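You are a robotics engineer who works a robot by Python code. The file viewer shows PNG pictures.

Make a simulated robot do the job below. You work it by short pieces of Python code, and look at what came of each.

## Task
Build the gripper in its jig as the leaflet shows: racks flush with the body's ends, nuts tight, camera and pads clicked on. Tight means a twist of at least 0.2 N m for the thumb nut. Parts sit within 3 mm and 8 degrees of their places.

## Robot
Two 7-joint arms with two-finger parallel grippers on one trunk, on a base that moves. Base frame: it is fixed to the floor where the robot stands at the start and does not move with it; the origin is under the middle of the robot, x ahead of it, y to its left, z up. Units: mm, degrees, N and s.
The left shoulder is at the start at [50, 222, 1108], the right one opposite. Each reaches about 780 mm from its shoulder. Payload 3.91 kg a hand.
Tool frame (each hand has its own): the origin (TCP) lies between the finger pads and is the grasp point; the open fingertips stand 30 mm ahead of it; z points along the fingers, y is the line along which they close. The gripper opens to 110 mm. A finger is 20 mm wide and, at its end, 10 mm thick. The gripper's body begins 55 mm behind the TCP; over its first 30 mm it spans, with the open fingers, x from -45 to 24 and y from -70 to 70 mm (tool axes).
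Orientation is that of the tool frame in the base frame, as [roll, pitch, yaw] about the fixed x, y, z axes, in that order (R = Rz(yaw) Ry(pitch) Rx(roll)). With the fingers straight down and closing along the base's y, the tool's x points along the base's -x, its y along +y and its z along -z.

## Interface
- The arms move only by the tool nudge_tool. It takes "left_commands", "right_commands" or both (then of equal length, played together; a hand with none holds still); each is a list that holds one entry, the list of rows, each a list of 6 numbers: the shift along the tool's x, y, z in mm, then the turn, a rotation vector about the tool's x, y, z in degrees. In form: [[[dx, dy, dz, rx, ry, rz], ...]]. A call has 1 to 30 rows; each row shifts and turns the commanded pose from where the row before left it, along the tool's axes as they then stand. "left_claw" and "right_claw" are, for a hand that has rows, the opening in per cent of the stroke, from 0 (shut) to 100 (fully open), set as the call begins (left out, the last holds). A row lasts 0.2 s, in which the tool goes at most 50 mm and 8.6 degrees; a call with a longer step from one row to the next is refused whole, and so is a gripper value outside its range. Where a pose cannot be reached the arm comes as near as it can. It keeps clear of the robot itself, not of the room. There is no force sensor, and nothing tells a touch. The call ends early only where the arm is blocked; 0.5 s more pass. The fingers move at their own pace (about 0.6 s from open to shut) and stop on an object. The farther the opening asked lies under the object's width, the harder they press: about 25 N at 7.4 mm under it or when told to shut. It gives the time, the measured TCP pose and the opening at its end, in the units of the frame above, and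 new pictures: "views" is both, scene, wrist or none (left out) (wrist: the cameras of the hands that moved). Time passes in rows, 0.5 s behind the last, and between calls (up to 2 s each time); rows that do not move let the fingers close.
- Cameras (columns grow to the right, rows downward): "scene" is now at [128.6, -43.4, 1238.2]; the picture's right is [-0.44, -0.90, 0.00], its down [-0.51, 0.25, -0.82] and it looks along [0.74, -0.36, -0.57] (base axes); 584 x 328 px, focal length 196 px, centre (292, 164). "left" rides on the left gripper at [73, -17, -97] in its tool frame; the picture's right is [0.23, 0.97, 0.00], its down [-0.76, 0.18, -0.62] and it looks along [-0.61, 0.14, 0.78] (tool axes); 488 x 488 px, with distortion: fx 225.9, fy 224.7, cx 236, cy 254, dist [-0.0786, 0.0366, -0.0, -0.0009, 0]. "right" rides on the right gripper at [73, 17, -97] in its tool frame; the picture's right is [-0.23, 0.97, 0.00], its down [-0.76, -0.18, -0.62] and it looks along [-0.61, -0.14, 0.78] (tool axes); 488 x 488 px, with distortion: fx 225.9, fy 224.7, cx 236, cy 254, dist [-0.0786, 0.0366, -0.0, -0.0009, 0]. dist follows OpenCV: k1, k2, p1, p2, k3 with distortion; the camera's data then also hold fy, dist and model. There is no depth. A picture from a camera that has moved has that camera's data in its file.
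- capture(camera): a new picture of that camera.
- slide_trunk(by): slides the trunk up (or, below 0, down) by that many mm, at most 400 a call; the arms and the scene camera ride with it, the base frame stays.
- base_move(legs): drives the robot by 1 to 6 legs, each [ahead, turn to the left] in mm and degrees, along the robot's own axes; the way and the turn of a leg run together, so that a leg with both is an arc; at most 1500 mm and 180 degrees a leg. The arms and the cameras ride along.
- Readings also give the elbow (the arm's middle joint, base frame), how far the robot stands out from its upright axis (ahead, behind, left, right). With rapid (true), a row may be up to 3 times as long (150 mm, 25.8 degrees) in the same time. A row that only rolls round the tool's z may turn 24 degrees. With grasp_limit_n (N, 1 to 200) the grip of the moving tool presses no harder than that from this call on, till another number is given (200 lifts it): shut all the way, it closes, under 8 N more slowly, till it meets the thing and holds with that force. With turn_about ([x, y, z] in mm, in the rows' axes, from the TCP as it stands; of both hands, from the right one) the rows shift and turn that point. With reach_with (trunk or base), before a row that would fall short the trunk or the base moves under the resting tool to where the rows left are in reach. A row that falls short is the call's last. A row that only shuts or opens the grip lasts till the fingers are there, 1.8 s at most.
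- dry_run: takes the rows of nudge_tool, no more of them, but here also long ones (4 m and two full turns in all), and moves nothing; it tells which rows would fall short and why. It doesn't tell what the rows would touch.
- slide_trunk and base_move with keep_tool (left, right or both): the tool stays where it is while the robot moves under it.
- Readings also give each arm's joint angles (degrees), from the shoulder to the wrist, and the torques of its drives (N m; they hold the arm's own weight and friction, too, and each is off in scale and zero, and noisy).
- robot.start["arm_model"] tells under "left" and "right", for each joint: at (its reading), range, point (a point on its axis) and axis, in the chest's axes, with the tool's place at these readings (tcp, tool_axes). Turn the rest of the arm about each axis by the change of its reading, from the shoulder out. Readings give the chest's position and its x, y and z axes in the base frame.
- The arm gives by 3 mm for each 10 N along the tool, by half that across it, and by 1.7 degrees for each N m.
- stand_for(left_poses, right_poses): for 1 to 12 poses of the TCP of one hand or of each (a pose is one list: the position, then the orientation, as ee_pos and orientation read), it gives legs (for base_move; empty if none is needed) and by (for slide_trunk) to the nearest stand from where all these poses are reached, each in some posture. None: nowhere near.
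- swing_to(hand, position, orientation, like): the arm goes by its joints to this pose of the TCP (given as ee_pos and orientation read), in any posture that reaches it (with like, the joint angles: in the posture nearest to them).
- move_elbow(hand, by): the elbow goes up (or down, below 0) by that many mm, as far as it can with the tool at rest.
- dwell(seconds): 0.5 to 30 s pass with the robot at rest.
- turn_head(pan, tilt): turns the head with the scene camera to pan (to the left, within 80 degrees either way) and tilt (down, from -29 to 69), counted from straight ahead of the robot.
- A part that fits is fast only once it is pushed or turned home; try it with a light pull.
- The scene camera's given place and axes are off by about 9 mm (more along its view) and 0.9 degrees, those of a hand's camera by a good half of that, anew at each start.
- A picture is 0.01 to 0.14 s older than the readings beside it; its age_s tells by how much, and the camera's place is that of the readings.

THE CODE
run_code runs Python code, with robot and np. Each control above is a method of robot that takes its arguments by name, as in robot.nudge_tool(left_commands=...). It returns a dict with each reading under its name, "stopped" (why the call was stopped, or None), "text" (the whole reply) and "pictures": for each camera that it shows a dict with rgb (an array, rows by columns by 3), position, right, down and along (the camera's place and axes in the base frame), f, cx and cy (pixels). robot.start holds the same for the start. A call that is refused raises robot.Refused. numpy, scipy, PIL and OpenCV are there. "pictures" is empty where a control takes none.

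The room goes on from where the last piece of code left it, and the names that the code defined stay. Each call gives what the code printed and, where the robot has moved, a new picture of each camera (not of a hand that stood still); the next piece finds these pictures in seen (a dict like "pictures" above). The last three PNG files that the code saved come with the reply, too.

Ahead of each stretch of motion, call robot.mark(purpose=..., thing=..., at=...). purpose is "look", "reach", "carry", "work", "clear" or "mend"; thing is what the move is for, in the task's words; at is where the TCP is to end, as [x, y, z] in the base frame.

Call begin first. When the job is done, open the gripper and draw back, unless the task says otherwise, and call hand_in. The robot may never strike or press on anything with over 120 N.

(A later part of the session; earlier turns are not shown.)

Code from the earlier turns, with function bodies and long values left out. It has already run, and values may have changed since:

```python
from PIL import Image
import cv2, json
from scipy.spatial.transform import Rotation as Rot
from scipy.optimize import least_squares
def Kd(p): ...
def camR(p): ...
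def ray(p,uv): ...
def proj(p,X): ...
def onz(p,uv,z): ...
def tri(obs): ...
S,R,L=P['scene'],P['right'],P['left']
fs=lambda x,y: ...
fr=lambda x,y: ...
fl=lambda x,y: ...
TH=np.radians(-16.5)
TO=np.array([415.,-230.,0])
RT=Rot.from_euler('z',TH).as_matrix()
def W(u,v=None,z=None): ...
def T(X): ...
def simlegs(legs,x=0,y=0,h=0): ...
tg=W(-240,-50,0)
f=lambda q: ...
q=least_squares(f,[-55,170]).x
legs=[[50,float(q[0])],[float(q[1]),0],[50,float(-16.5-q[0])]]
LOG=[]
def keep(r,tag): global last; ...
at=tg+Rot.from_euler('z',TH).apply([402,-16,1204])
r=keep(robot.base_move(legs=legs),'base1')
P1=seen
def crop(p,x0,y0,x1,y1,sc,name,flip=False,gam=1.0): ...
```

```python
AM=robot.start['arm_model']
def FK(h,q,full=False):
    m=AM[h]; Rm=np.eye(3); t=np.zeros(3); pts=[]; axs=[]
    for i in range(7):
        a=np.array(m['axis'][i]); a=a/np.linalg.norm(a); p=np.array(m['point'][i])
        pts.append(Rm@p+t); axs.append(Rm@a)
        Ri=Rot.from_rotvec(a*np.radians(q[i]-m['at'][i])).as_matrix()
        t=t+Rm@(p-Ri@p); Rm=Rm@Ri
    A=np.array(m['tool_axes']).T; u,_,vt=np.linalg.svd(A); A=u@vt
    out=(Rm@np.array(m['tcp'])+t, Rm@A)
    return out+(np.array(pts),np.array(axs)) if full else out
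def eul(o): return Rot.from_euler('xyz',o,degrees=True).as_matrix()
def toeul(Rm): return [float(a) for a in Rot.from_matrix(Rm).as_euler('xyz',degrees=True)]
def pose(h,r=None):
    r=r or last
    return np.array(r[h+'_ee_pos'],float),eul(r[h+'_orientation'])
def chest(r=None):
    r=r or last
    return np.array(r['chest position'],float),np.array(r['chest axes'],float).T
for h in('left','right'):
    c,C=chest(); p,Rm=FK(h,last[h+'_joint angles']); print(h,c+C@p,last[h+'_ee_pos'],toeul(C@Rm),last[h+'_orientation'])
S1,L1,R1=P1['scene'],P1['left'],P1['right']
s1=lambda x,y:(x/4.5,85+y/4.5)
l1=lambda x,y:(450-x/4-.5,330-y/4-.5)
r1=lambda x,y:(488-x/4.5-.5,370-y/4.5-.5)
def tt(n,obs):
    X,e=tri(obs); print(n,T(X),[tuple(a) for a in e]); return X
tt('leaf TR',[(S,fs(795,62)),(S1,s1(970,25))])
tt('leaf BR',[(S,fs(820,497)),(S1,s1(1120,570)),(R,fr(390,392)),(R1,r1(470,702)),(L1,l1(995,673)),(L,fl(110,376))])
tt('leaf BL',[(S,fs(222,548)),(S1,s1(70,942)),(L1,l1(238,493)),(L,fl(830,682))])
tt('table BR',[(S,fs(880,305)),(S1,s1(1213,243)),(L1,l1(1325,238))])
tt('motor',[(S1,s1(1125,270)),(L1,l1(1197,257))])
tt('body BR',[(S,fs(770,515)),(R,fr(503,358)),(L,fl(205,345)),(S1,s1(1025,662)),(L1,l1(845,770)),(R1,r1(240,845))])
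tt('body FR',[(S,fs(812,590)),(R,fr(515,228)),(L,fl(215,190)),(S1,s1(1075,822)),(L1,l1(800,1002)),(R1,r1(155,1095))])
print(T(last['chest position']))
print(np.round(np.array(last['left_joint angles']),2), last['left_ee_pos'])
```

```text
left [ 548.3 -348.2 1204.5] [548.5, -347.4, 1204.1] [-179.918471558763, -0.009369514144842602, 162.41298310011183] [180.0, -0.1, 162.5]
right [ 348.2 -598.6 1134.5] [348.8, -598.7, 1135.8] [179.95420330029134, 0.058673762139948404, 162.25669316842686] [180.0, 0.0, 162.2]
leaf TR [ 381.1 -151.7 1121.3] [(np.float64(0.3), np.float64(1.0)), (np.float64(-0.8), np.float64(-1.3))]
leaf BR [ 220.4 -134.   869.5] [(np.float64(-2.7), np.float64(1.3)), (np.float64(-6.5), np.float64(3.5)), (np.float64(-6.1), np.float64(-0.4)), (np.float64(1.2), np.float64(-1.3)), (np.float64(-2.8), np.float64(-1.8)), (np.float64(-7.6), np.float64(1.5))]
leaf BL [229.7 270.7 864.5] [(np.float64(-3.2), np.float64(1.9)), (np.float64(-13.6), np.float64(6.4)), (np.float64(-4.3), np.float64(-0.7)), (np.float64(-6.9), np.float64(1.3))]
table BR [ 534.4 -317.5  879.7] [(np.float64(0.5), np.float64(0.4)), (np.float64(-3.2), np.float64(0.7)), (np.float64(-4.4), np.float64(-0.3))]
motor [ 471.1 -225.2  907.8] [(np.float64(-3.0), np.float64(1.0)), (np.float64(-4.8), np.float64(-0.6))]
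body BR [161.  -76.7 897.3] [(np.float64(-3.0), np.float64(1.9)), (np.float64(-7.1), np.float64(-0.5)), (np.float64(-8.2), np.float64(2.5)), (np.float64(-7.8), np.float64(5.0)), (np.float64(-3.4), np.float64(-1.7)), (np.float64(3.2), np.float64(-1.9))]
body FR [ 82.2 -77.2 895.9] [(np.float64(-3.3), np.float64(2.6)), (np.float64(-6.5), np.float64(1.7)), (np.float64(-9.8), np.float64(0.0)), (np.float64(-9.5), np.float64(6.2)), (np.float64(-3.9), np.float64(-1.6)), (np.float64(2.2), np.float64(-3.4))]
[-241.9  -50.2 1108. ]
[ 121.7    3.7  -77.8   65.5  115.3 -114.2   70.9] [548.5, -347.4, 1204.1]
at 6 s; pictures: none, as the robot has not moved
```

```python
l1=lambda x,y:(450-x/4,330-y/4)
r1=lambda x,y:(488-x/4.5,370-y/4.5)
V={'S':('scene',S),'R':('right',R),'L':('left',L),'S1':('scene',S1),'R1':('right',R1),'L1':('left',L1)}
F=dict(S=fs,R=fr,L=fl,S1=s1,R1=r1,L1=l1)
pts={'leafTR':dict(S=(795,62),S1=(970,25)),
'leafBR':dict(S=(820,497),S1=(1120,570),R=(390,392),R1=(470,702),L1=(995,673),L=(110,376)),
'leafBL':dict(S=(222,548),S1=(70,942),L1=(238,493),L=(830,682)),
'tabBR':dict(S=(880,305),S1=(1213,243),L1=(1325,238)),
'bodyBR':dict(S=(770,515),R=(503,358),L=(205,345),S1=(1025,662),L1=(845,770),R1=(240,845)),
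'bodyBL':dict(S=(528,537),R=(773,367),S1=(643,807),L1=(515,685)),
'bodyFR':dict(S=(812,590),R=(515,242),L=(215,190),S1=(1075,822),L1=(800,1002),R1=(155,1095)),
'bodyFL':dict(S=(548,620),R=(815,245),S1=(620,1035),L1=(427,897)),
'screwR':dict(R=(480,265),S1=(1086,761),L1=(853,894),R1=(298,970)),
'rackRstud':dict(S=(1010,520),R=(223,300),S1=(1341,600),L1=(1200,960),R1=(633,840)),
'rackLstud':dict(S=(418,657),L=(718,380),L1=(226,915)),
'spacer':dict(S=(1044,500),S1=(1387,527),L1=(1316,862),R1=(795,720)),
'tabFL':dict(S=(67,818),R=(1302,120),L=(1068,450)),
'nutpic1':dict(S1=(930,500),L1=(843,523),R1=(190,600),L=(207,550)),
'nutpic2':dict(S1=(1001,568),L1=(882,613),R1=(305,686),L=(208,458),R=(486,430)),
'swL':dict(S=(415,550),S1=(443,862),L1=(402,607),L=(652,563)),
'studBL':dict(S=(628,490),R=(683,393),L=(376,450),S1=(776,716),L1=(615,718)),
}
def corr(p,c):
    q=dict(p); Rc=camR(p); Rn=Rc@Rot.from_rotvec(np.radians(c[3:6])).as_matrix()
    q['position']=np.array(p['position'])+Rc@c[:3]; q['right'],q['down'],q['along']=Rn.T
    return q
names=list(pts); X0=np.array([tri([(V[v][1],F[v](*uv)) for v,uv in pts[n].items()])[0] for n in names])
def res(x,show=False):
    cal=dict(scene=x[0:6],right=x[6:12],left=x[12:18]); b=x[18:21]; X=x[21:].reshape(-1,3); out=[]
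    for i,n in enumerate(names):
        e={}
        for v,uv in pts[n].items():
            Xi=X[i]
            if v.endswith('1'): Xi=Rot.from_euler('z',b[2],degrees=True).apply(Xi-[168,-209,0])+[168+b[0],-209+b[1],0]
            d=proj(corr(V[v][1],cal[V[v][0]]),Xi)-F[v](*uv); out+=list(d/0.7); e[v]=d.round(1).tolist()
        if show: print(n,T(X[i]),e)
    out+=list(x[0:3]/[7,7,12])+list(x[3:6]/0.7)+list(x[6:9]/4)+list(x[9:12]/.4)+list(x[12:15]/4)+list(x[15:18]/.4)+list(b/[bs,bs,bs/10])
    return np.array(out)
for bs in (0.5,10):
    so=least_squares(res,np.r_[np.zeros(21),X0.ravel()]); print(bs,so.cost,np.round(so.x[:18].reshape(3,6),2).tolist(),so.x[18:21]); _=res(so.x,True)
```

```text
0.5 32.107182496117716 [[-13.75, 6.34, -6.63, -0.66, -0.63, 0.07], [-5.15, -2.48, -3.63, 0.23, -0.34, 0.57], [-0.92, 2.22, 1.71, -0.35, 0.14, -0.61]] [-0.  -0.1 -0. ]
leafTR [ 382.3 -130.8 1112. ] {'S': [0.0, 0.1], 'S1': [-0.0, -0.0]}
leafBR [ 234.1 -129.5  851.8] {'S': [-0.0, -0.6], 'S1': [-0.1, -0.7], 'R': [-0.1, -0.1], 'R1': [-0.1, 0.5], 'L1': [0.0, -0.8], 'L': [0.7, -0.2]}
leafBL [235.  290.2 854.1] {'S': [-0.8, 0.0], 'S1': [-0.1, 0.3], 'L1': [-0.3, -0.3], 'L': [-0.8, 0.4]}
tabBR [ 592.2 -324.3  838. ] {'S': [0.8, 0.4], 'S1': [-0.2, -0.2], 'L1': [0.3, 0.2]}
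bodyBR [171.2 -70.1 881.5] {'S': [-0.2, 0.1], 'R': [-1.0, -0.5], 'L': [0.3, 0.8], 'S1': [0.3, 0.0], 'L1': [-0.2, -0.3], 'R1': [0.5, 0.1]}
bodyBL [172.6  83.3 882.1] {'S': [0.9, -0.0], 'R': [-0.1, -0.3], 'S1': [-0.3, 0.2], 'L1': [0.2, 0.4]}
bodyFR [ 89.  -70.2 883. ] {'S': [-0.3, 0.3], 'R': [0.1, -0.9], 'L': [-0.7, -1.1], 'S1': [-1.1, -0.7], 'L1': [0.7, 0.4], 'R1': [-0.2, 0.4]}
bodyFL [ 87.4  81.9 881.6] {'S': [0.3, 0.7], 'R': [0.6, 0.0], 'S1': [0.3, -0.5], 'L1': [0.3, 0.0]}
screwR [129.9 -82.5 853.2] {'R': [0.1, -0.2], 'S1': [-0.1, -0.4], 'L1': [0.0, 0.1], 'R1': [-0.1, -0.3]}
rackRstud [ 133.5 -216.   886.5] {'S': [0.1, 0.0], 'R': [-0.1, 0.3], 'S1': [-0.1, -0.4], 'L1': [0.3, -0.0], 'R1': [-0.3, -0.3]}
rackLstud [ 63.7 153.4 885.7] {'S': [0.3, 0.8], 'L': [-0.3, 0.9], 'L1': [0.1, -0.3]}
spacer [ 180.6 -271.1  865.8] {'S': [0.3, -0.1], 'S1': [-0.1, -0.0], 'L1': [0.2, -0.1], 'R1': [-0.1, 0.2]}
tabFL [ 23.8 333.1 843.3] {'S': [-0.4, 0.1], 'R': [0.1, -0.2], 'L': [-0.6, 0.1]}
nutpic1 [268.7 -47.  911.9] {'S1': [-0.1, -0.3], 'L1': [-0.3, -0.4], 'R1': [0.1, 0.2], 'L': [0.3, 0.1]}
nutpic2 [244.9 -70.9 871.9] {'S1': [0.2, -0.3], 'L1': [0.0, -0.5], 'R1': [0.0, 0.0], 'L': [0.4, 0.3], 'R': [-0.3, 0.3]}
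swL [195.9 160.1 865.5] {'S': [-0.5, -0.2], 'S1': [0.2, 0.4], 'L1': [-0.2, -0.3], 'L': [-0.3, 0.7]}
studBL [163.1  23.6 914.6] {'S': [0.2, 0.5], 'R': [0.4, 0.5], 'L': [-0.3, 0.8], 'S1': [0.3, 0.7], 'L1': [-0.2, -0.1]}
10 29.905270110063213 [[-12.27, 3.31, -2.56, -0.61, -0.69, 0.07], [-2.02, -1.52, -3.21, 0.19, -0.14, 0.52], [-3.28, 0.75, 1.6, -0.19, 0.14, -0.68]] [ 3.1 -6.5 -0.3]
leafTR [ 363.4 -124.2 1117.2] {'S': [-0.0, -0.0], 'S1': [0.0, 0.0]}
leafBR [ 223.6 -124.2  863.5] {'S': [-0.0, -0.6], 'S1': [0.0, -0.7], 'R': [-0.1, 0.0], 'R1': [-0.1, 0.4], 'L1': [-0.1, -1.0], 'L': [0.8, 0.0]}
leafBL [222.  283.  866.4] {'S': [-0.8, 0.2], 'S1': [-0.0, 0.1], 'L1': [-0.2, -0.2], 'L': [-0.7, 0.2]}
tabBR [ 570.3 -310.8  851.4] {'S': [0.5, 0.2], 'S1': [-0.1, -0.1], 'L1': [0.2, 0.1]}
bodyBR [162.4 -66.7 892.1] {'S': [-0.2, 0.1], 'R': [-0.9, -0.5], 'L': [0.3, 0.9], 'S1': [0.3, 0.1], 'L1': [-0.3, -0.4], 'R1': [0.5, 0.2]}
bodyBL [162.9  82.3 893.1] {'S': [1.0, -0.0], 'R': [-0.1, -0.4], 'S1': [-0.3, 0.1], 'L1': [0.1, 0.4]}
bodyFR [ 82.5 -67.2 893.3] {'S': [-0.2, 0.3], 'R': [0.1, -1.0], 'L': [-0.7, -1.1], 'S1': [-1.1, -0.6], 'L1': [0.7, 0.4], 'R1': [-0.1, 0.6]}
bodyFL [ 80.2  80.6 892.4] {'S': [0.5, 0.7], 'R': [0.6, -0.1], 'S1': [0.1, -0.5], 'L1': [0.2, 0.0]}
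screwR [122.3 -79.  864.5] {'R': [0.1, -0.2], 'S1': [-0.1, -0.3], 'L1': [0.0, 0.0], 'R1': [-0.0, -0.2]}
rackRstud [ 126.6 -208.9  896.3] {'S': [0.0, -0.0], 'R': [-0.1, 0.4], 'S1': [0.0, -0.3], 'L1': [0.4, -0.0], 'R1': [-0.3, -0.3]}
rackLstud [ 56.9 150.2 896.4] {'S': [0.4, 0.9], 'L': [-0.4, 0.7], 'L1': [0.2, -0.1]}
spacer [ 172.8 -262.3  876.4] {'S': [0.1, -0.2], 'S1': [0.0, 0.0], 'L1': [0.2, -0.1], 'R1': [-0.1, 0.2]}
tabFL [ 17.9 324.5 855.7] {'S': [-0.4, 0.1], 'R': [0.1, -0.2], 'L': [-0.6, 0.1]}
nutpic1 [256.8 -43.8 921.9] {'S1': [-0.1, -0.3], 'L1': [-0.3, -0.5], 'R1': [0.1, 0.2], 'L': [0.3, 0.2]}
nutpic2 [233.8 -67.2 883. ] {'S1': [0.3, -0.3], 'L1': [-0.0, -0.6], 'R1': [0.0, 0.0], 'L': [0.5, 0.4], 'R': [-0.2, 0.3]}
swL [185.  156.9 877. ] {'S': [-0.5, -0.1], 'S1': [0.1, 0.4], 'L1': [-0.2, -0.3], 'L': [-0.4, 0.6]}
studBL [154.2  24.3 924.2] {'S': [0.2, 0.5], 'R': [0.5, 0.4], 'L': [-0.4, 0.8], 'S1': [0.3, 0.7], 'L1': [-0.2, -0.1]}
at 6 s; pictures: none, as the robot has not moved
```

```python
CAL=dict(scene=so.x[0:6].copy(),right=so.x[6:12].copy(),left=so.x[12:18].copy())
def down(hx,tilt=0,tdir=0):
    """tool pointing down, camera side (tool x) heading hx in table frame; fingers tilted by tilt towards heading tdir"""
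    R0=Rot.from_euler('z',hx,degrees=True).as_matrix()@np.diag([1.,-1,-1])
    ax=np.array([np.sin(np.radians(tdir)),-np.cos(np.radians(tdir)),0])
    return RT@Rot.from_rotvec(ax*np.radians(tilt)).as_matrix()@R0
def IK(h,p,Rm,q0,r=None,c=None,w=0.02):
    c,C=c or chest(r); rg=np.array(AM[h]['range']); q0=np.clip(q0,rg[:,0]+1,rg[:,1]-1)
    def f(q):
        a,B=FK(h,q); return np.r_[c+C@a-p,np.degrees(Rot.from_matrix(Rm.T@C@B).as_rotvec())*3,w*(q-q0)]
    s=least_squares(f,q0,bounds=(rg[:,0],rg[:,1])); e=f(s.x)
    pts=FK(h,s.x,True)[2]@C.T+c
    return s.x,np.linalg.norm(e[:6]),pts
p=W(390,-300,1050); Rm=down(-110,28,55)
print(Rm[:,2]@RT)
for q0 in ([40,70,30,40,-50,80,90],[60,60,40,50,130,-80,-70],[90,30,70,50,-110,-80,-70],[60,30,20,50,0,80,90]):
    q,e,pp=IK('right',p,Rm,np.array(q0,float)); print(q,e,T(pp[3]),T(pp[5]))
def rows_to(p0,R0,p1,R1,n=1):
    out=[];rv=Rot.from_matrix(R0.T@R1).as_rotvec();Rc=R0
    for i in range(n):
        out.append([float(a) for a in np.r_[Rc.T@(p1-p0)/n,np.degrees(rv)/n]]);Rc=Rc@Rot.from_rotvec(rv/n).as_matrix()
    return out
d=robot.dry_run(right_commands=[rows_to(*pose('right'),p,Rm,4)]); print(d['text'])
```

```text
[ 0.3  0.4 -0.9]
[  83.2   23.1  -35.4   45.6 -114.5   99.1  122.8] 0.017392417375265232 [  79.5 -385.2 1091.2] [ 338.7 -373.1 1217.7]
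[ 82.8  22.5 -33.5  45.5  63.7 -99.7 -57.6] 0.01757003368526027 [  80.5 -382.6 1089.6] [ 338.9 -373.  1217.8]
[ 105.3  -12.8   99.9   45.5  -77.1  -94.5 -100.7] 0.013282304617418913 [  89.4 -232.3 1182.7] [ 338.9 -373.1 1217.8]
[ 88.9  28.2 -55.4  45.6 -96.9  91.9 124.8] 0.016968492945950032 [  71.2 -404.8 1114. ] [ 338.7 -373.1 1217.7]
right hand would fall short: row 2, 3, 4 (row 2: joint 1, 7 at its end (1 is at the shoulder); short by 8.0 mm and 2.0 degrees; another posture of the arm reaches the last pose; with reach_with the robot looks for a place from which the rows are in reach)
at 6 s; pictures: scene
```

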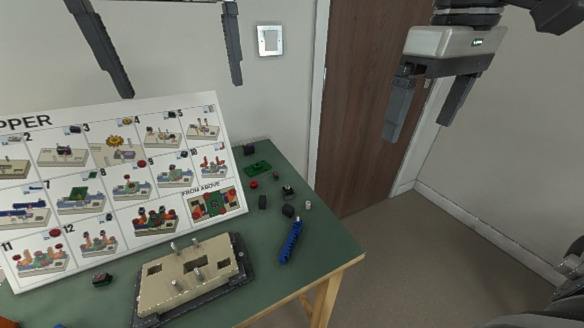

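```python
p=W(400,-300,1040); Rm=down(-110,25,60)
c,C=chest()
for q0 in ([82.8,22.5,-33.5,45.5,63.7,-99.7,-57.6],[60,60,-60,50,100,-90,-60],[20,90,0,50,30,-90,-60],[20,90,-10,50,100,-90,-60]):
    q,e,pp=IK('right',p,Rm,np.array(q0,float)); print(q,e,T(pp[3]),T(pp[5]))
q,e,pp=IK('right',p,Rm,np.array([70,40,-30,50,90,-90,-60],float)); print(q,e)
qa=np.array(last['right_joint angles'])
for s_ in np.linspace(0,1,11):
    a,B,pts,_=FK('right',qa+(q-qa)*s_,True); print(round(s_,1),T(c+C@a),T(c+C@pts[5]),T(c+C@pts[3]))
print(T(pose('left')[0]))
```

```text
[ 87.9  18.  -35.9  31.7  61.9 -99.  -63.2] 0.011312439755927488 [  88.9 -360.  1113.4] [ 359.9 -369.5 1212.3]
[ 94.1  22.8 -65.4  31.8  89.3 -91.4 -61.2] 0.024664964017571324 [  81.6 -377.6 1136.2] [ 359.9 -369.5 1212.2]
[  85.2   12.2  -12.5   31.8   38.4 -104.   -67.4] 0.03332297343054867 [  94.6 -338.2 1102.8] [ 359.9 -369.5 1212.2]
[ 89.   19.4 -42.7  31.8  68.4 -97.3 -62.4] 0.04248990045106433 [  87.1 -365.2 1117.8] [ 359.9 -369.5 1212.2]
[ 89.9  20.2 -47.3  31.8  72.7 -96.1 -62. ] 0.02045073624582837
0.0 [  40.7 -372.4 1134.5] [  40.4 -372.6 1324.5] [-184.6 -536.4 1248.1]
0.1 [  90.  -348.1 1181.2] [  39.2 -454.7 1330.1] [-198.5 -556.5 1201.8]
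0.2 [ 139.  -373.7 1264.1] [  41.  -529.4 1311.7] [-196.9 -568.2 1153. ]
0.3 [ 181.  -458.5 1333.4] [  54.3 -587.4 1274.8] [-179.9 -571.2 1106.9]
0.4 [ 225.2 -571.8 1345.5] [  83.9 -622.1 1228.8] [-149.2 -565.2 1068.4]
0.5 [ 283.7 -661.8 1291.2] [ 129.2 -630.2 1185.1] [-108.2 -550.4 1041.6]
0.6 [ 354.8 -685.9 1196.9] [ 185.3 -611.9 1153.5] [ -61.2 -527.3 1029.3]
0.7 [ 419.3 -633.9 1103. ] [ 244.  -570.5 1140.1] [ -13.4 -496.4 1032.5]
0.8 [ 453.5 -527.9 1040.4] [ 296.9 -511.9 1146.9] [  30.  -458.8 1050.7]
0.9 [ 445.4 -405.7 1020.6] [ 337.  -442.7 1172.2] [  64.3 -415.7 1081.5]
1.0 [ 400. -300. 1040.] [ 359.9 -369.5 1212.2] [  86.  -368.3 1121.2]
[ 161.3  -74.6 1204.1]
at 6 s; pictures: none, as the robot has not moved
```

```python
def fl_(a): return [float(x) for x in a]
def mark(purpose,thing,at): robot.mark(purpose=purpose,thing=thing,at=fl_(at))
mark('reach','motor',p)
try:
    r=keep(robot.swing_to(hand='right',position=fl_(p),orientation=toeul(Rm),like=fl_(q)),'look_back'); print(r['text'])
except robot.Refused as e: print('refused',e)
print(p,toeul(Rm))
```

```text
time_s: 12.3
left_ee_pos: [548.5, -347.3, 1204.2]
left_orientation: [180.0, -0.1, 162.5]
left_finger_gap: 110.0
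left_joint angles: [121.7, 3.5, -77.4, 65.1, 115.0, -114.6, 70.8]
left_joint torques: [11.4, 2.06, 4.66, -1.59, -0.01, 0.14, 0.19]
left_elbow: [523.9, -90.3, 1264.1]
right_ee_pos: [712.5, -631.5, 1040.8]
right_orientation: [-175.2, 24.7, -125.4]
right_finger_gap: 110.0
right_joint angles: [90.1, 20.6, -47.6, 32.2, 73.3, -96.3, -61.9]
right_joint torques: [16.24, -0.37, 2.64, 3.02, 0.34, 0.08, -0.09]
right_elbow: [395.3, -610.4, 1123.8]
trunk travel left (down, up): [-350.0, 132.0]
robot x, y, heading: [167.6, -203.6, -17.4]
stands out: [716.0, 293.0, 293.0, 381.0]
chest position: [169.7, -208.7, 1106.1]
chest axes: [[0.9529, -0.3034, 0.0], [0.3034, 0.9529, 0.0], [0.0, 0.0, 1.0]]
head pan, tilt: [-26.1, 34.9]
[ 713.3 -631.3 1040. ] [-175.3706617291133, 24.594766592722966, -125.49033927877979]
at 12 s; pictures: scene, right
```

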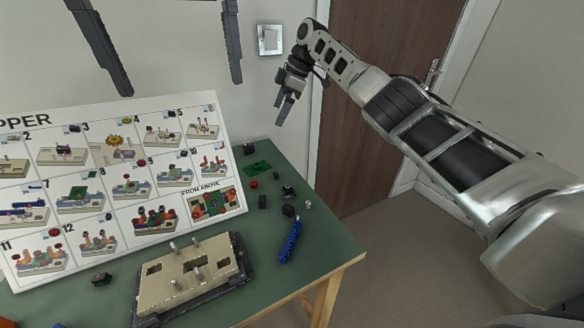

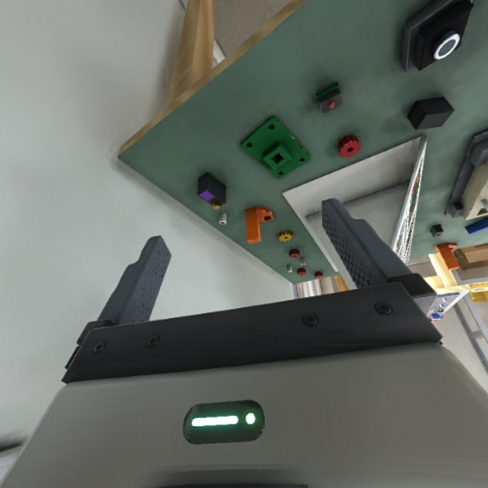

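```python
R2=seen['right']; S2=seen['scene']
crop(R2,180,100,360,310,6,'a.png',True)
crop(R2,230,0,488,270,4,'b.png',True)
Rc=corr(R2,CAL['right'])
for n,uv,z in [('motor',(212,188),870),('sp2',(223,219),862),('finger',(262,216),858),('pinion',(286,237),858),('nut2',(295,254),860),('sp3',(289,268),862),('sp4',(302,261),862),('nut3',(302,272),860),('nut4',(319,275),860),('board',(275,147),857),('nut1',(349,146),860),('tabBR',(118,156),855),('tabBL',(294,284),855),('leafbase',(282,193),855),('leafBR',(427,136),855)]:
    print(n,T(onz(Rc,uv,z)))
```

```text
motor [ 496.  -208.5  870. ]
sp2 [ 534.1 -129.5  862. ]
finger [475.5 -92.3 858. ]
pinion [468.1   2.6 858. ]
nut2 [479.4  87.8 860. ]
sp3 [521.7 157.3 862. ]
sp4 [477.5 133.8 862. ]
nut3 [503.5 214.  860. ]
nut4 [469.2 270.9 860. ]
board [ 396.2 -210.7  857. ]
nut1 [ 317.5 -163.9  860. ]
tabBR [ 567.1 -311.7  855. ]
tabBL [564.7 318.1 855. ]
leafbase [ 423. -125.  855.]
leafBR [ 232.6 -120.3  855. ]
at 12 s; pictures: a.png, b.png
```

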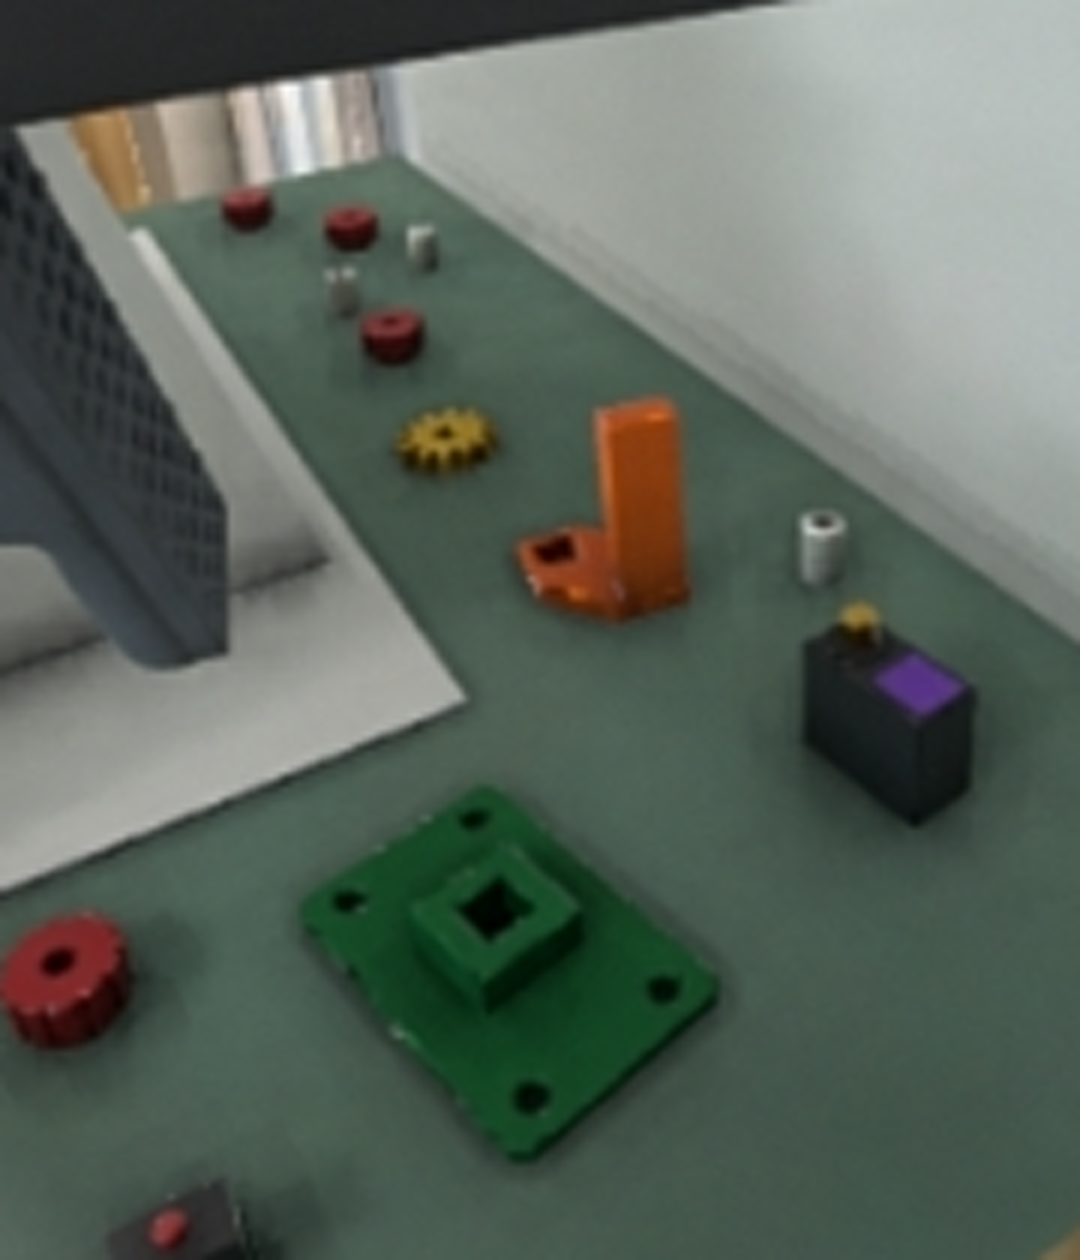

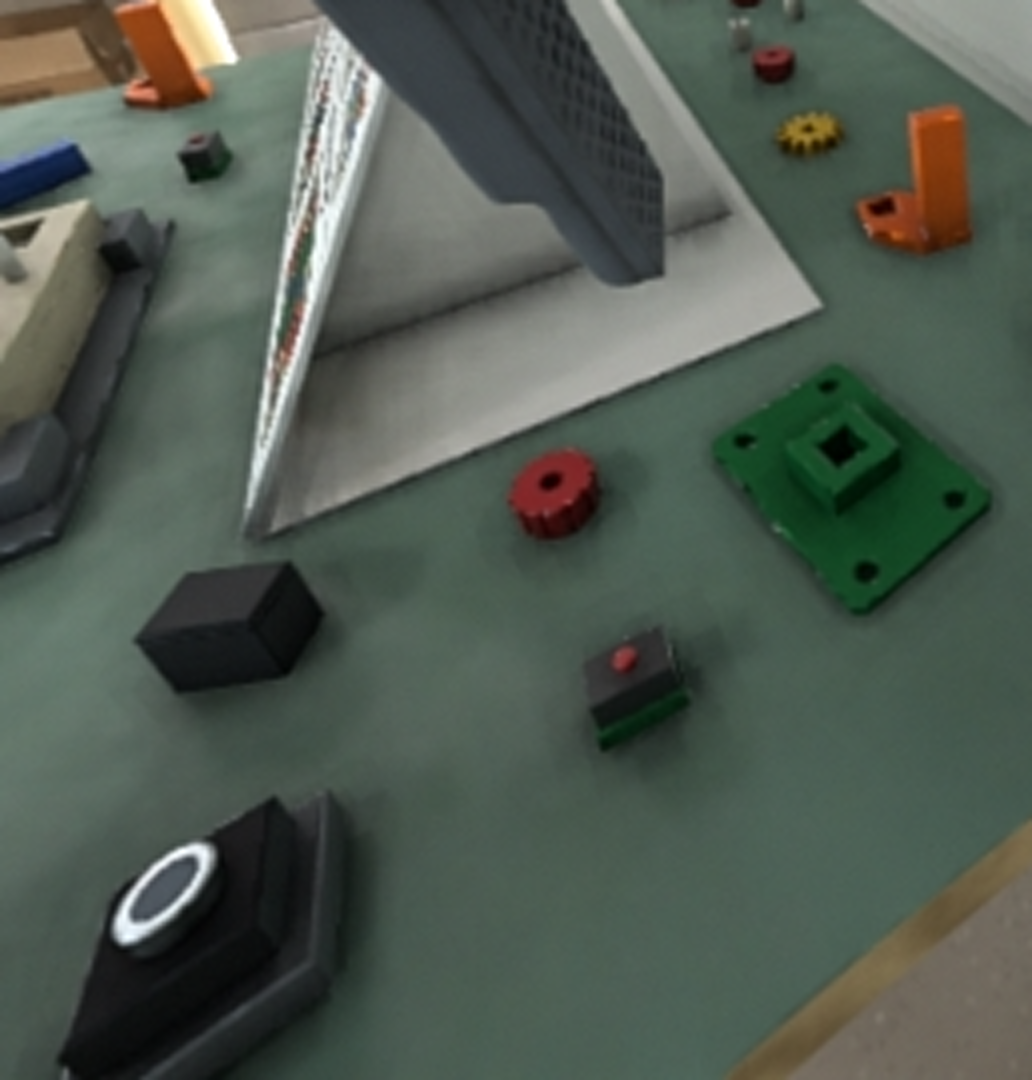

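```python
mark('look','floor beside the table',pose('right')[0])
r=keep(robot.turn_head(pan=-26,tilt=69),'head_down'); S3=r['pictures']['scene']
print({k:v for k,v in S3.items() if k!='rgb'}); crop(S3,0,0,584,328,2.5,'a.png')
```

```text
{'position': array([ 251.6, -262.7, 1188.1]), 'right': array([-0.7, -0.7,  0. ]), 'down': array([-0.7,  0.6, -0.4]), 'along': array([ 0.3, -0.3, -0.9]), 'f': 196.5, 'cx': 292.0, 'cy': 164.0, 'age_s': 0.033}
at 14 s; pictures: scene, a.png
```

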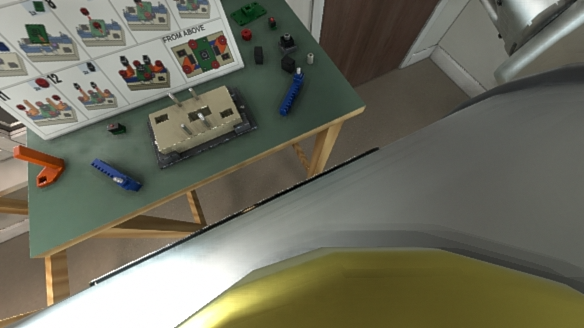

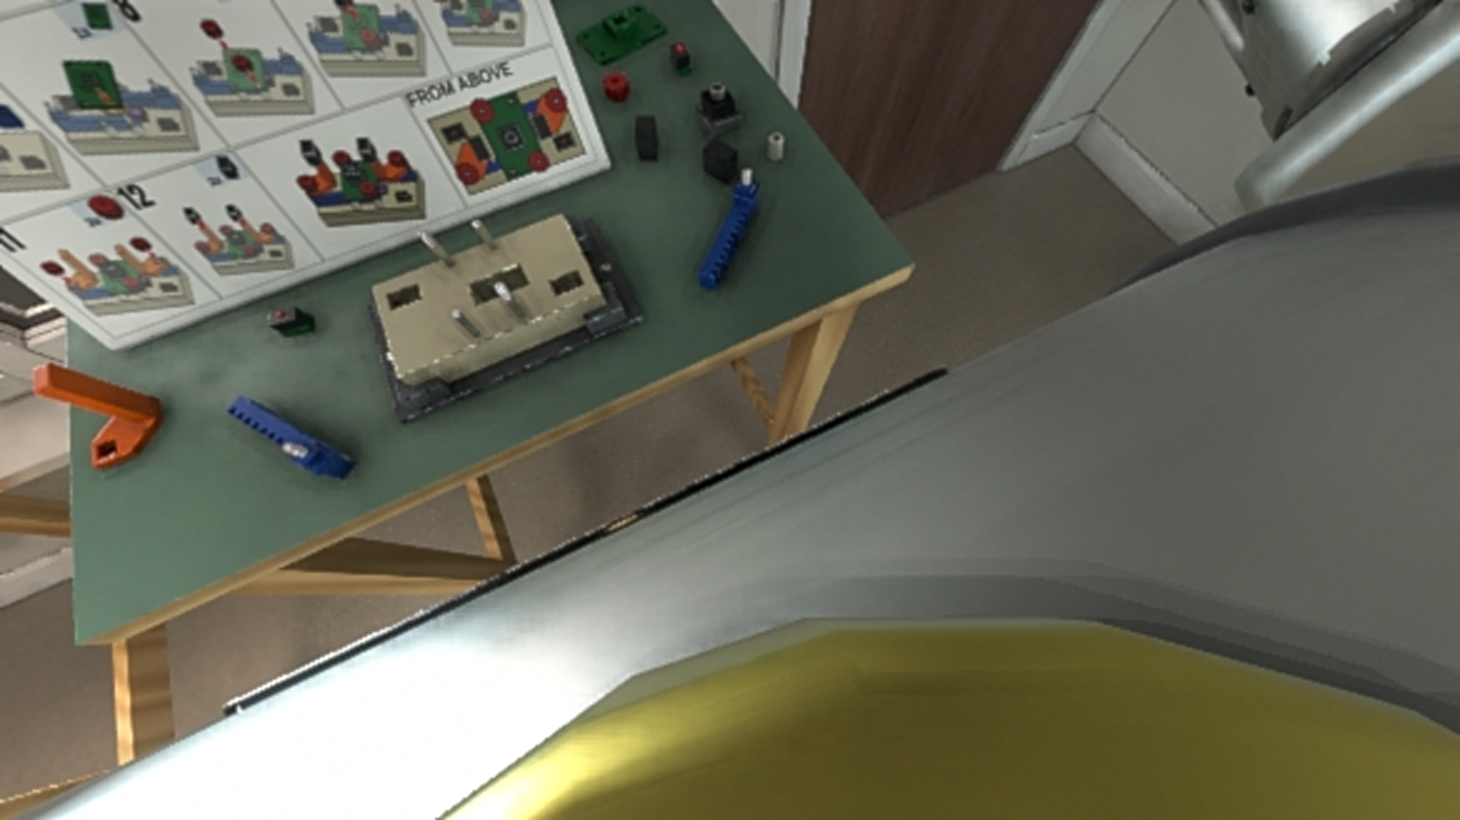

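```python
from scipy.spatial.transform import Slerp
from scipy.interpolate import PchipInterpolator
CMD={'right':(p.copy(),Rm.copy()),'left':pose('left',robot.start)}
CMD['left']=pose('left')
def plan(p0,R0,wps,v=40.,w=7.5,nmin=1,blend=0.):
    """rows from (p0,R0) through waypoints; v mm/row, w deg/row; eased at both ends"""
    Ps=[p0]+[np.array(a,float) for a,_ in wps]; Rs=[R0]+[b for _,b in wps]
    cost=[max(np.linalg.norm(Ps[i+1]-Ps[i])/v,np.degrees(Rot.from_matrix(Rs[i].T@Rs[i+1]).magnitude())/w,1e-3) for i in range(len(wps))]
    t=np.r_[0,np.cumsum(cost)]; tot=t[-1]
    n=max(nmin,int(np.ceil(tot-1e-6))+(1 if tot>2.5 else 0))
    wt=np.ones(n)
    if tot>2.5 and n>=3: wt[0]=wt[-1]=0.5
    s=np.cumsum(wt)/wt.sum()*tot; s[-1]=tot
    sl=Slerp(t,Rot.from_matrix(np.array(Rs))); Ps=np.array(Ps)
    lin=lambda x: np.array([np.interp(x,t,Ps[:,k]) for k in range(3)])
    out=[]
    for x in s:
        b=min(blend,x,tot-x)
        pp=np.mean([lin(x+d) for d in np.linspace(-b,b,7)],0) if b>0 else lin(x)
        out.append((pp,sl(min(x,tot)).as_matrix()))
    return out
def torows(p0,R0,poses):
    rows=[]
    for p1,R1 in poses:
        rows.append(fl_(np.r_[R0.T@(p1-p0),np.degrees(Rot.from_matrix(R0.T@R1).as_rotvec())])); p0,R0=p1,R1
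    return rows
def status(h):
    pm,Rme=pose(h); pc,Rc=CMD[h]
    e=np.degrees(Rot.from_matrix(Rme@Rc.T).as_rotvec())@RT
    print(f"{h} t={last['time_s']} T={T(pm)} err={(pm-pc)@RT} rot={e} gap={last[h+'_finger_gap']} elbow={T(last[h+'_elbow'])} q={np.round(last[h+'_joint angles']).astype(int).tolist()} stop={last['stopped']}")
def play(h,poses,claw=None,tag='',views='wrist',dry=False,**kw):
    p0,R0=CMD[h]; rows=torows(p0,R0,poses)
    if dry:
        print(robot.dry_run(**{h+'_commands':[rows[:30]]})['text']); return
    for i in range(0,len(rows),30):
        a={h+'_commands':[rows[i:i+30]]}
        if claw is not None and i==0: a[h+'_claw']=float(claw)
        lastpart=i+30>=len(rows)
        r=keep(robot.nudge_tool(views=views if lastpart else 'none',**a,**kw),tag)
        CMD[h]=poses[min(i+30,len(rows))-1]
        if r['stopped']:
            print('STOPPED',r['text']); status(h); CMD[h]=pose(h); return r
    status(h); return r
def go(h,wps,claw=None,tag='',v=40.,w=7.5,nmin=1,blend=1.,**kw):
    return play(h,plan(*CMD[h],wps,v,w,nmin,blend),claw,tag,**kw)
pt=W(110,-420,1150); Rt=down(-55,22,135)
q,e,pp=IK('right',pt,Rt,np.array(last['right_joint angles'])); print(q,e,T(pp[3]),T(pp[5]))
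go('right',[(pt,Rt)],dry=True)
```

```text
[ 151.5   59.6 -134.    83.7  136.6 -115.  -102.8] 0.05047527751933001 [-110.8 -523.6 1242.7] [ 160.3 -470.2 1326.2]
every row is in reach
at 14 s; pictures: scene
```

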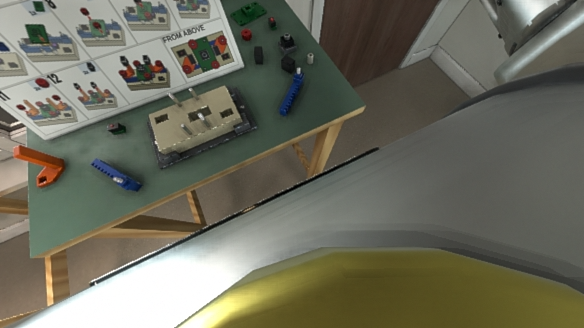

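```python
pt=W(130,-390,1090); Rt=down(-78,17,105)
q,e,pp=IK('right',pt,Rt,np.array(last['right_joint angles'])); print(q,e,T(pp[3]),T(pp[5]))
mark('look','room for the base beside the table',pt)
r=go('right',[(pt,Rt)],tag='look_body')
```

```text
[  94.    69.4  -62.7   97.8  114.5 -115.   -64.1] 0.012347482713848324 [ -80.7 -547.1 1123.7] [ 144.4 -443.5 1271.7]
right t=16.0 T=[ 132.1 -390.9 1089.4] err=[ 2.1 -0.9 -0.6] rot=[ 0.   0.1 -0. ] gap=110.0 elbow=[ -78.7 -543.  1122. ] q=[94, 69, -62, 97, 114, -115, -64] stop=None
at 16 s; pictures: scene, right
```

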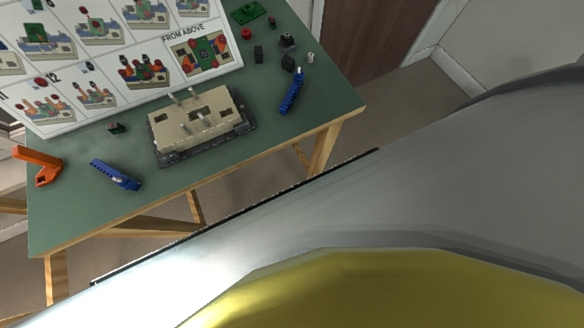

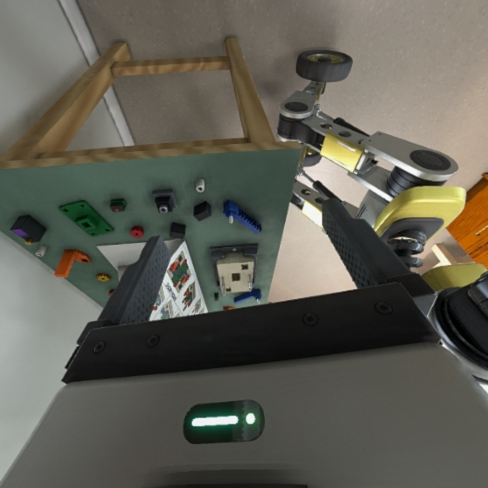

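```python
R3=seen['right']; R3c=corr(R3,CAL['right'])
crop(R3,244,30,488,330,4,'a.png',True,0.8)
crop(R3,0,20,310,320,4,'b.png',True,0.8)
print(T(R3c['position']))
def onv(p,uv,v,ax=1):
    o=T(p['position']); d=ray(p,uv)@RT; return o+d*(v-o[ax])/d[ax]
for n,uv in dict(wheel=(324,62),knee=(296,106),kneefront=(279,108),hip=(432,160),hipback=(458,165),hipplate1=(400,193),hipplate2=(465,188),plate3=(372,226)).items():
    print(n,[onv(R3c,uv,-50-y) for y in (100,150,200)])
for n,uv in dict(footF=(232,36),footB=(120,41)).items(): print(n,T(onz(R3c,uv,0)))
for n,uv in dict(strF=(228,62),strB=(113,68)).items(): print(n,[onv(R3c,uv,y) for y in (-270,-290,-310)])
print(T(onz(R3c,(301,149),855)),T(onz(R3c,(0,168),855)),T(onz(R3c,(72,0),0)),T(onz(R3c,(135,145),0)))
```

```text
[ 138.1 -491.9 1160.6]
wheel [array([-429.1, -150. , -235.1]), array([-346.1, -200. ,  -31. ]), array([-263.2, -250. ,  173.1])]
knee [array([-152.2, -150. ,  281.7]), array([-109.7, -200. ,  410.3]), array([ -67.3, -250. ,  538.8])]
kneefront [array([ -87. , -150. ,  293.1]), array([ -54., -200.,  420.]), array([ -21.1, -250. ,  546.9])]
hip [array([-436.8, -150. ,  658.7]), array([-352.7, -200. ,  732.1]), array([-268.7, -250. ,  805.5])]
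hipback [array([-489.3, -150. ,  688.8]), array([-397.5, -200. ,  757.8]), array([-305.8, -250. ,  826.8])]
hipplate1 [array([-277. , -150. ,  782.1]), array([-216.3, -200. ,  837.5]), array([-155.6, -250. ,  892.8])]
hipplate2 [array([-442.4, -150. ,  780. ]), array([-357.5, -200. ,  835.6]), array([-272.6, -250. ,  891.3])]
plate3 [array([-162.6, -150. ,  876.9]), array([-118.6, -200. ,  918.4]), array([ -74.6, -250. ,  959.9])]
footF [  54.9 -298.4    0. ]
footB [ 476.8 -296.8    0. ]
strF [array([  85.6, -270. ,  211.5]), array([  90.4, -290. ,  297. ]), array([  95.1, -310. ,  382.6])]
strB [array([ 466.1, -270. ,  212.3]), array([ 436.5, -290. ,  297.8]), array([ 407. , -310. ,  383.3])]
[  18.2 -313.7  855. ] [ 449.6 -316.4  855. ] [ 584.3 -387.3    0. ] [571.4 101.8   0. ]
at 16 s; pictures: a.png, b.png
```

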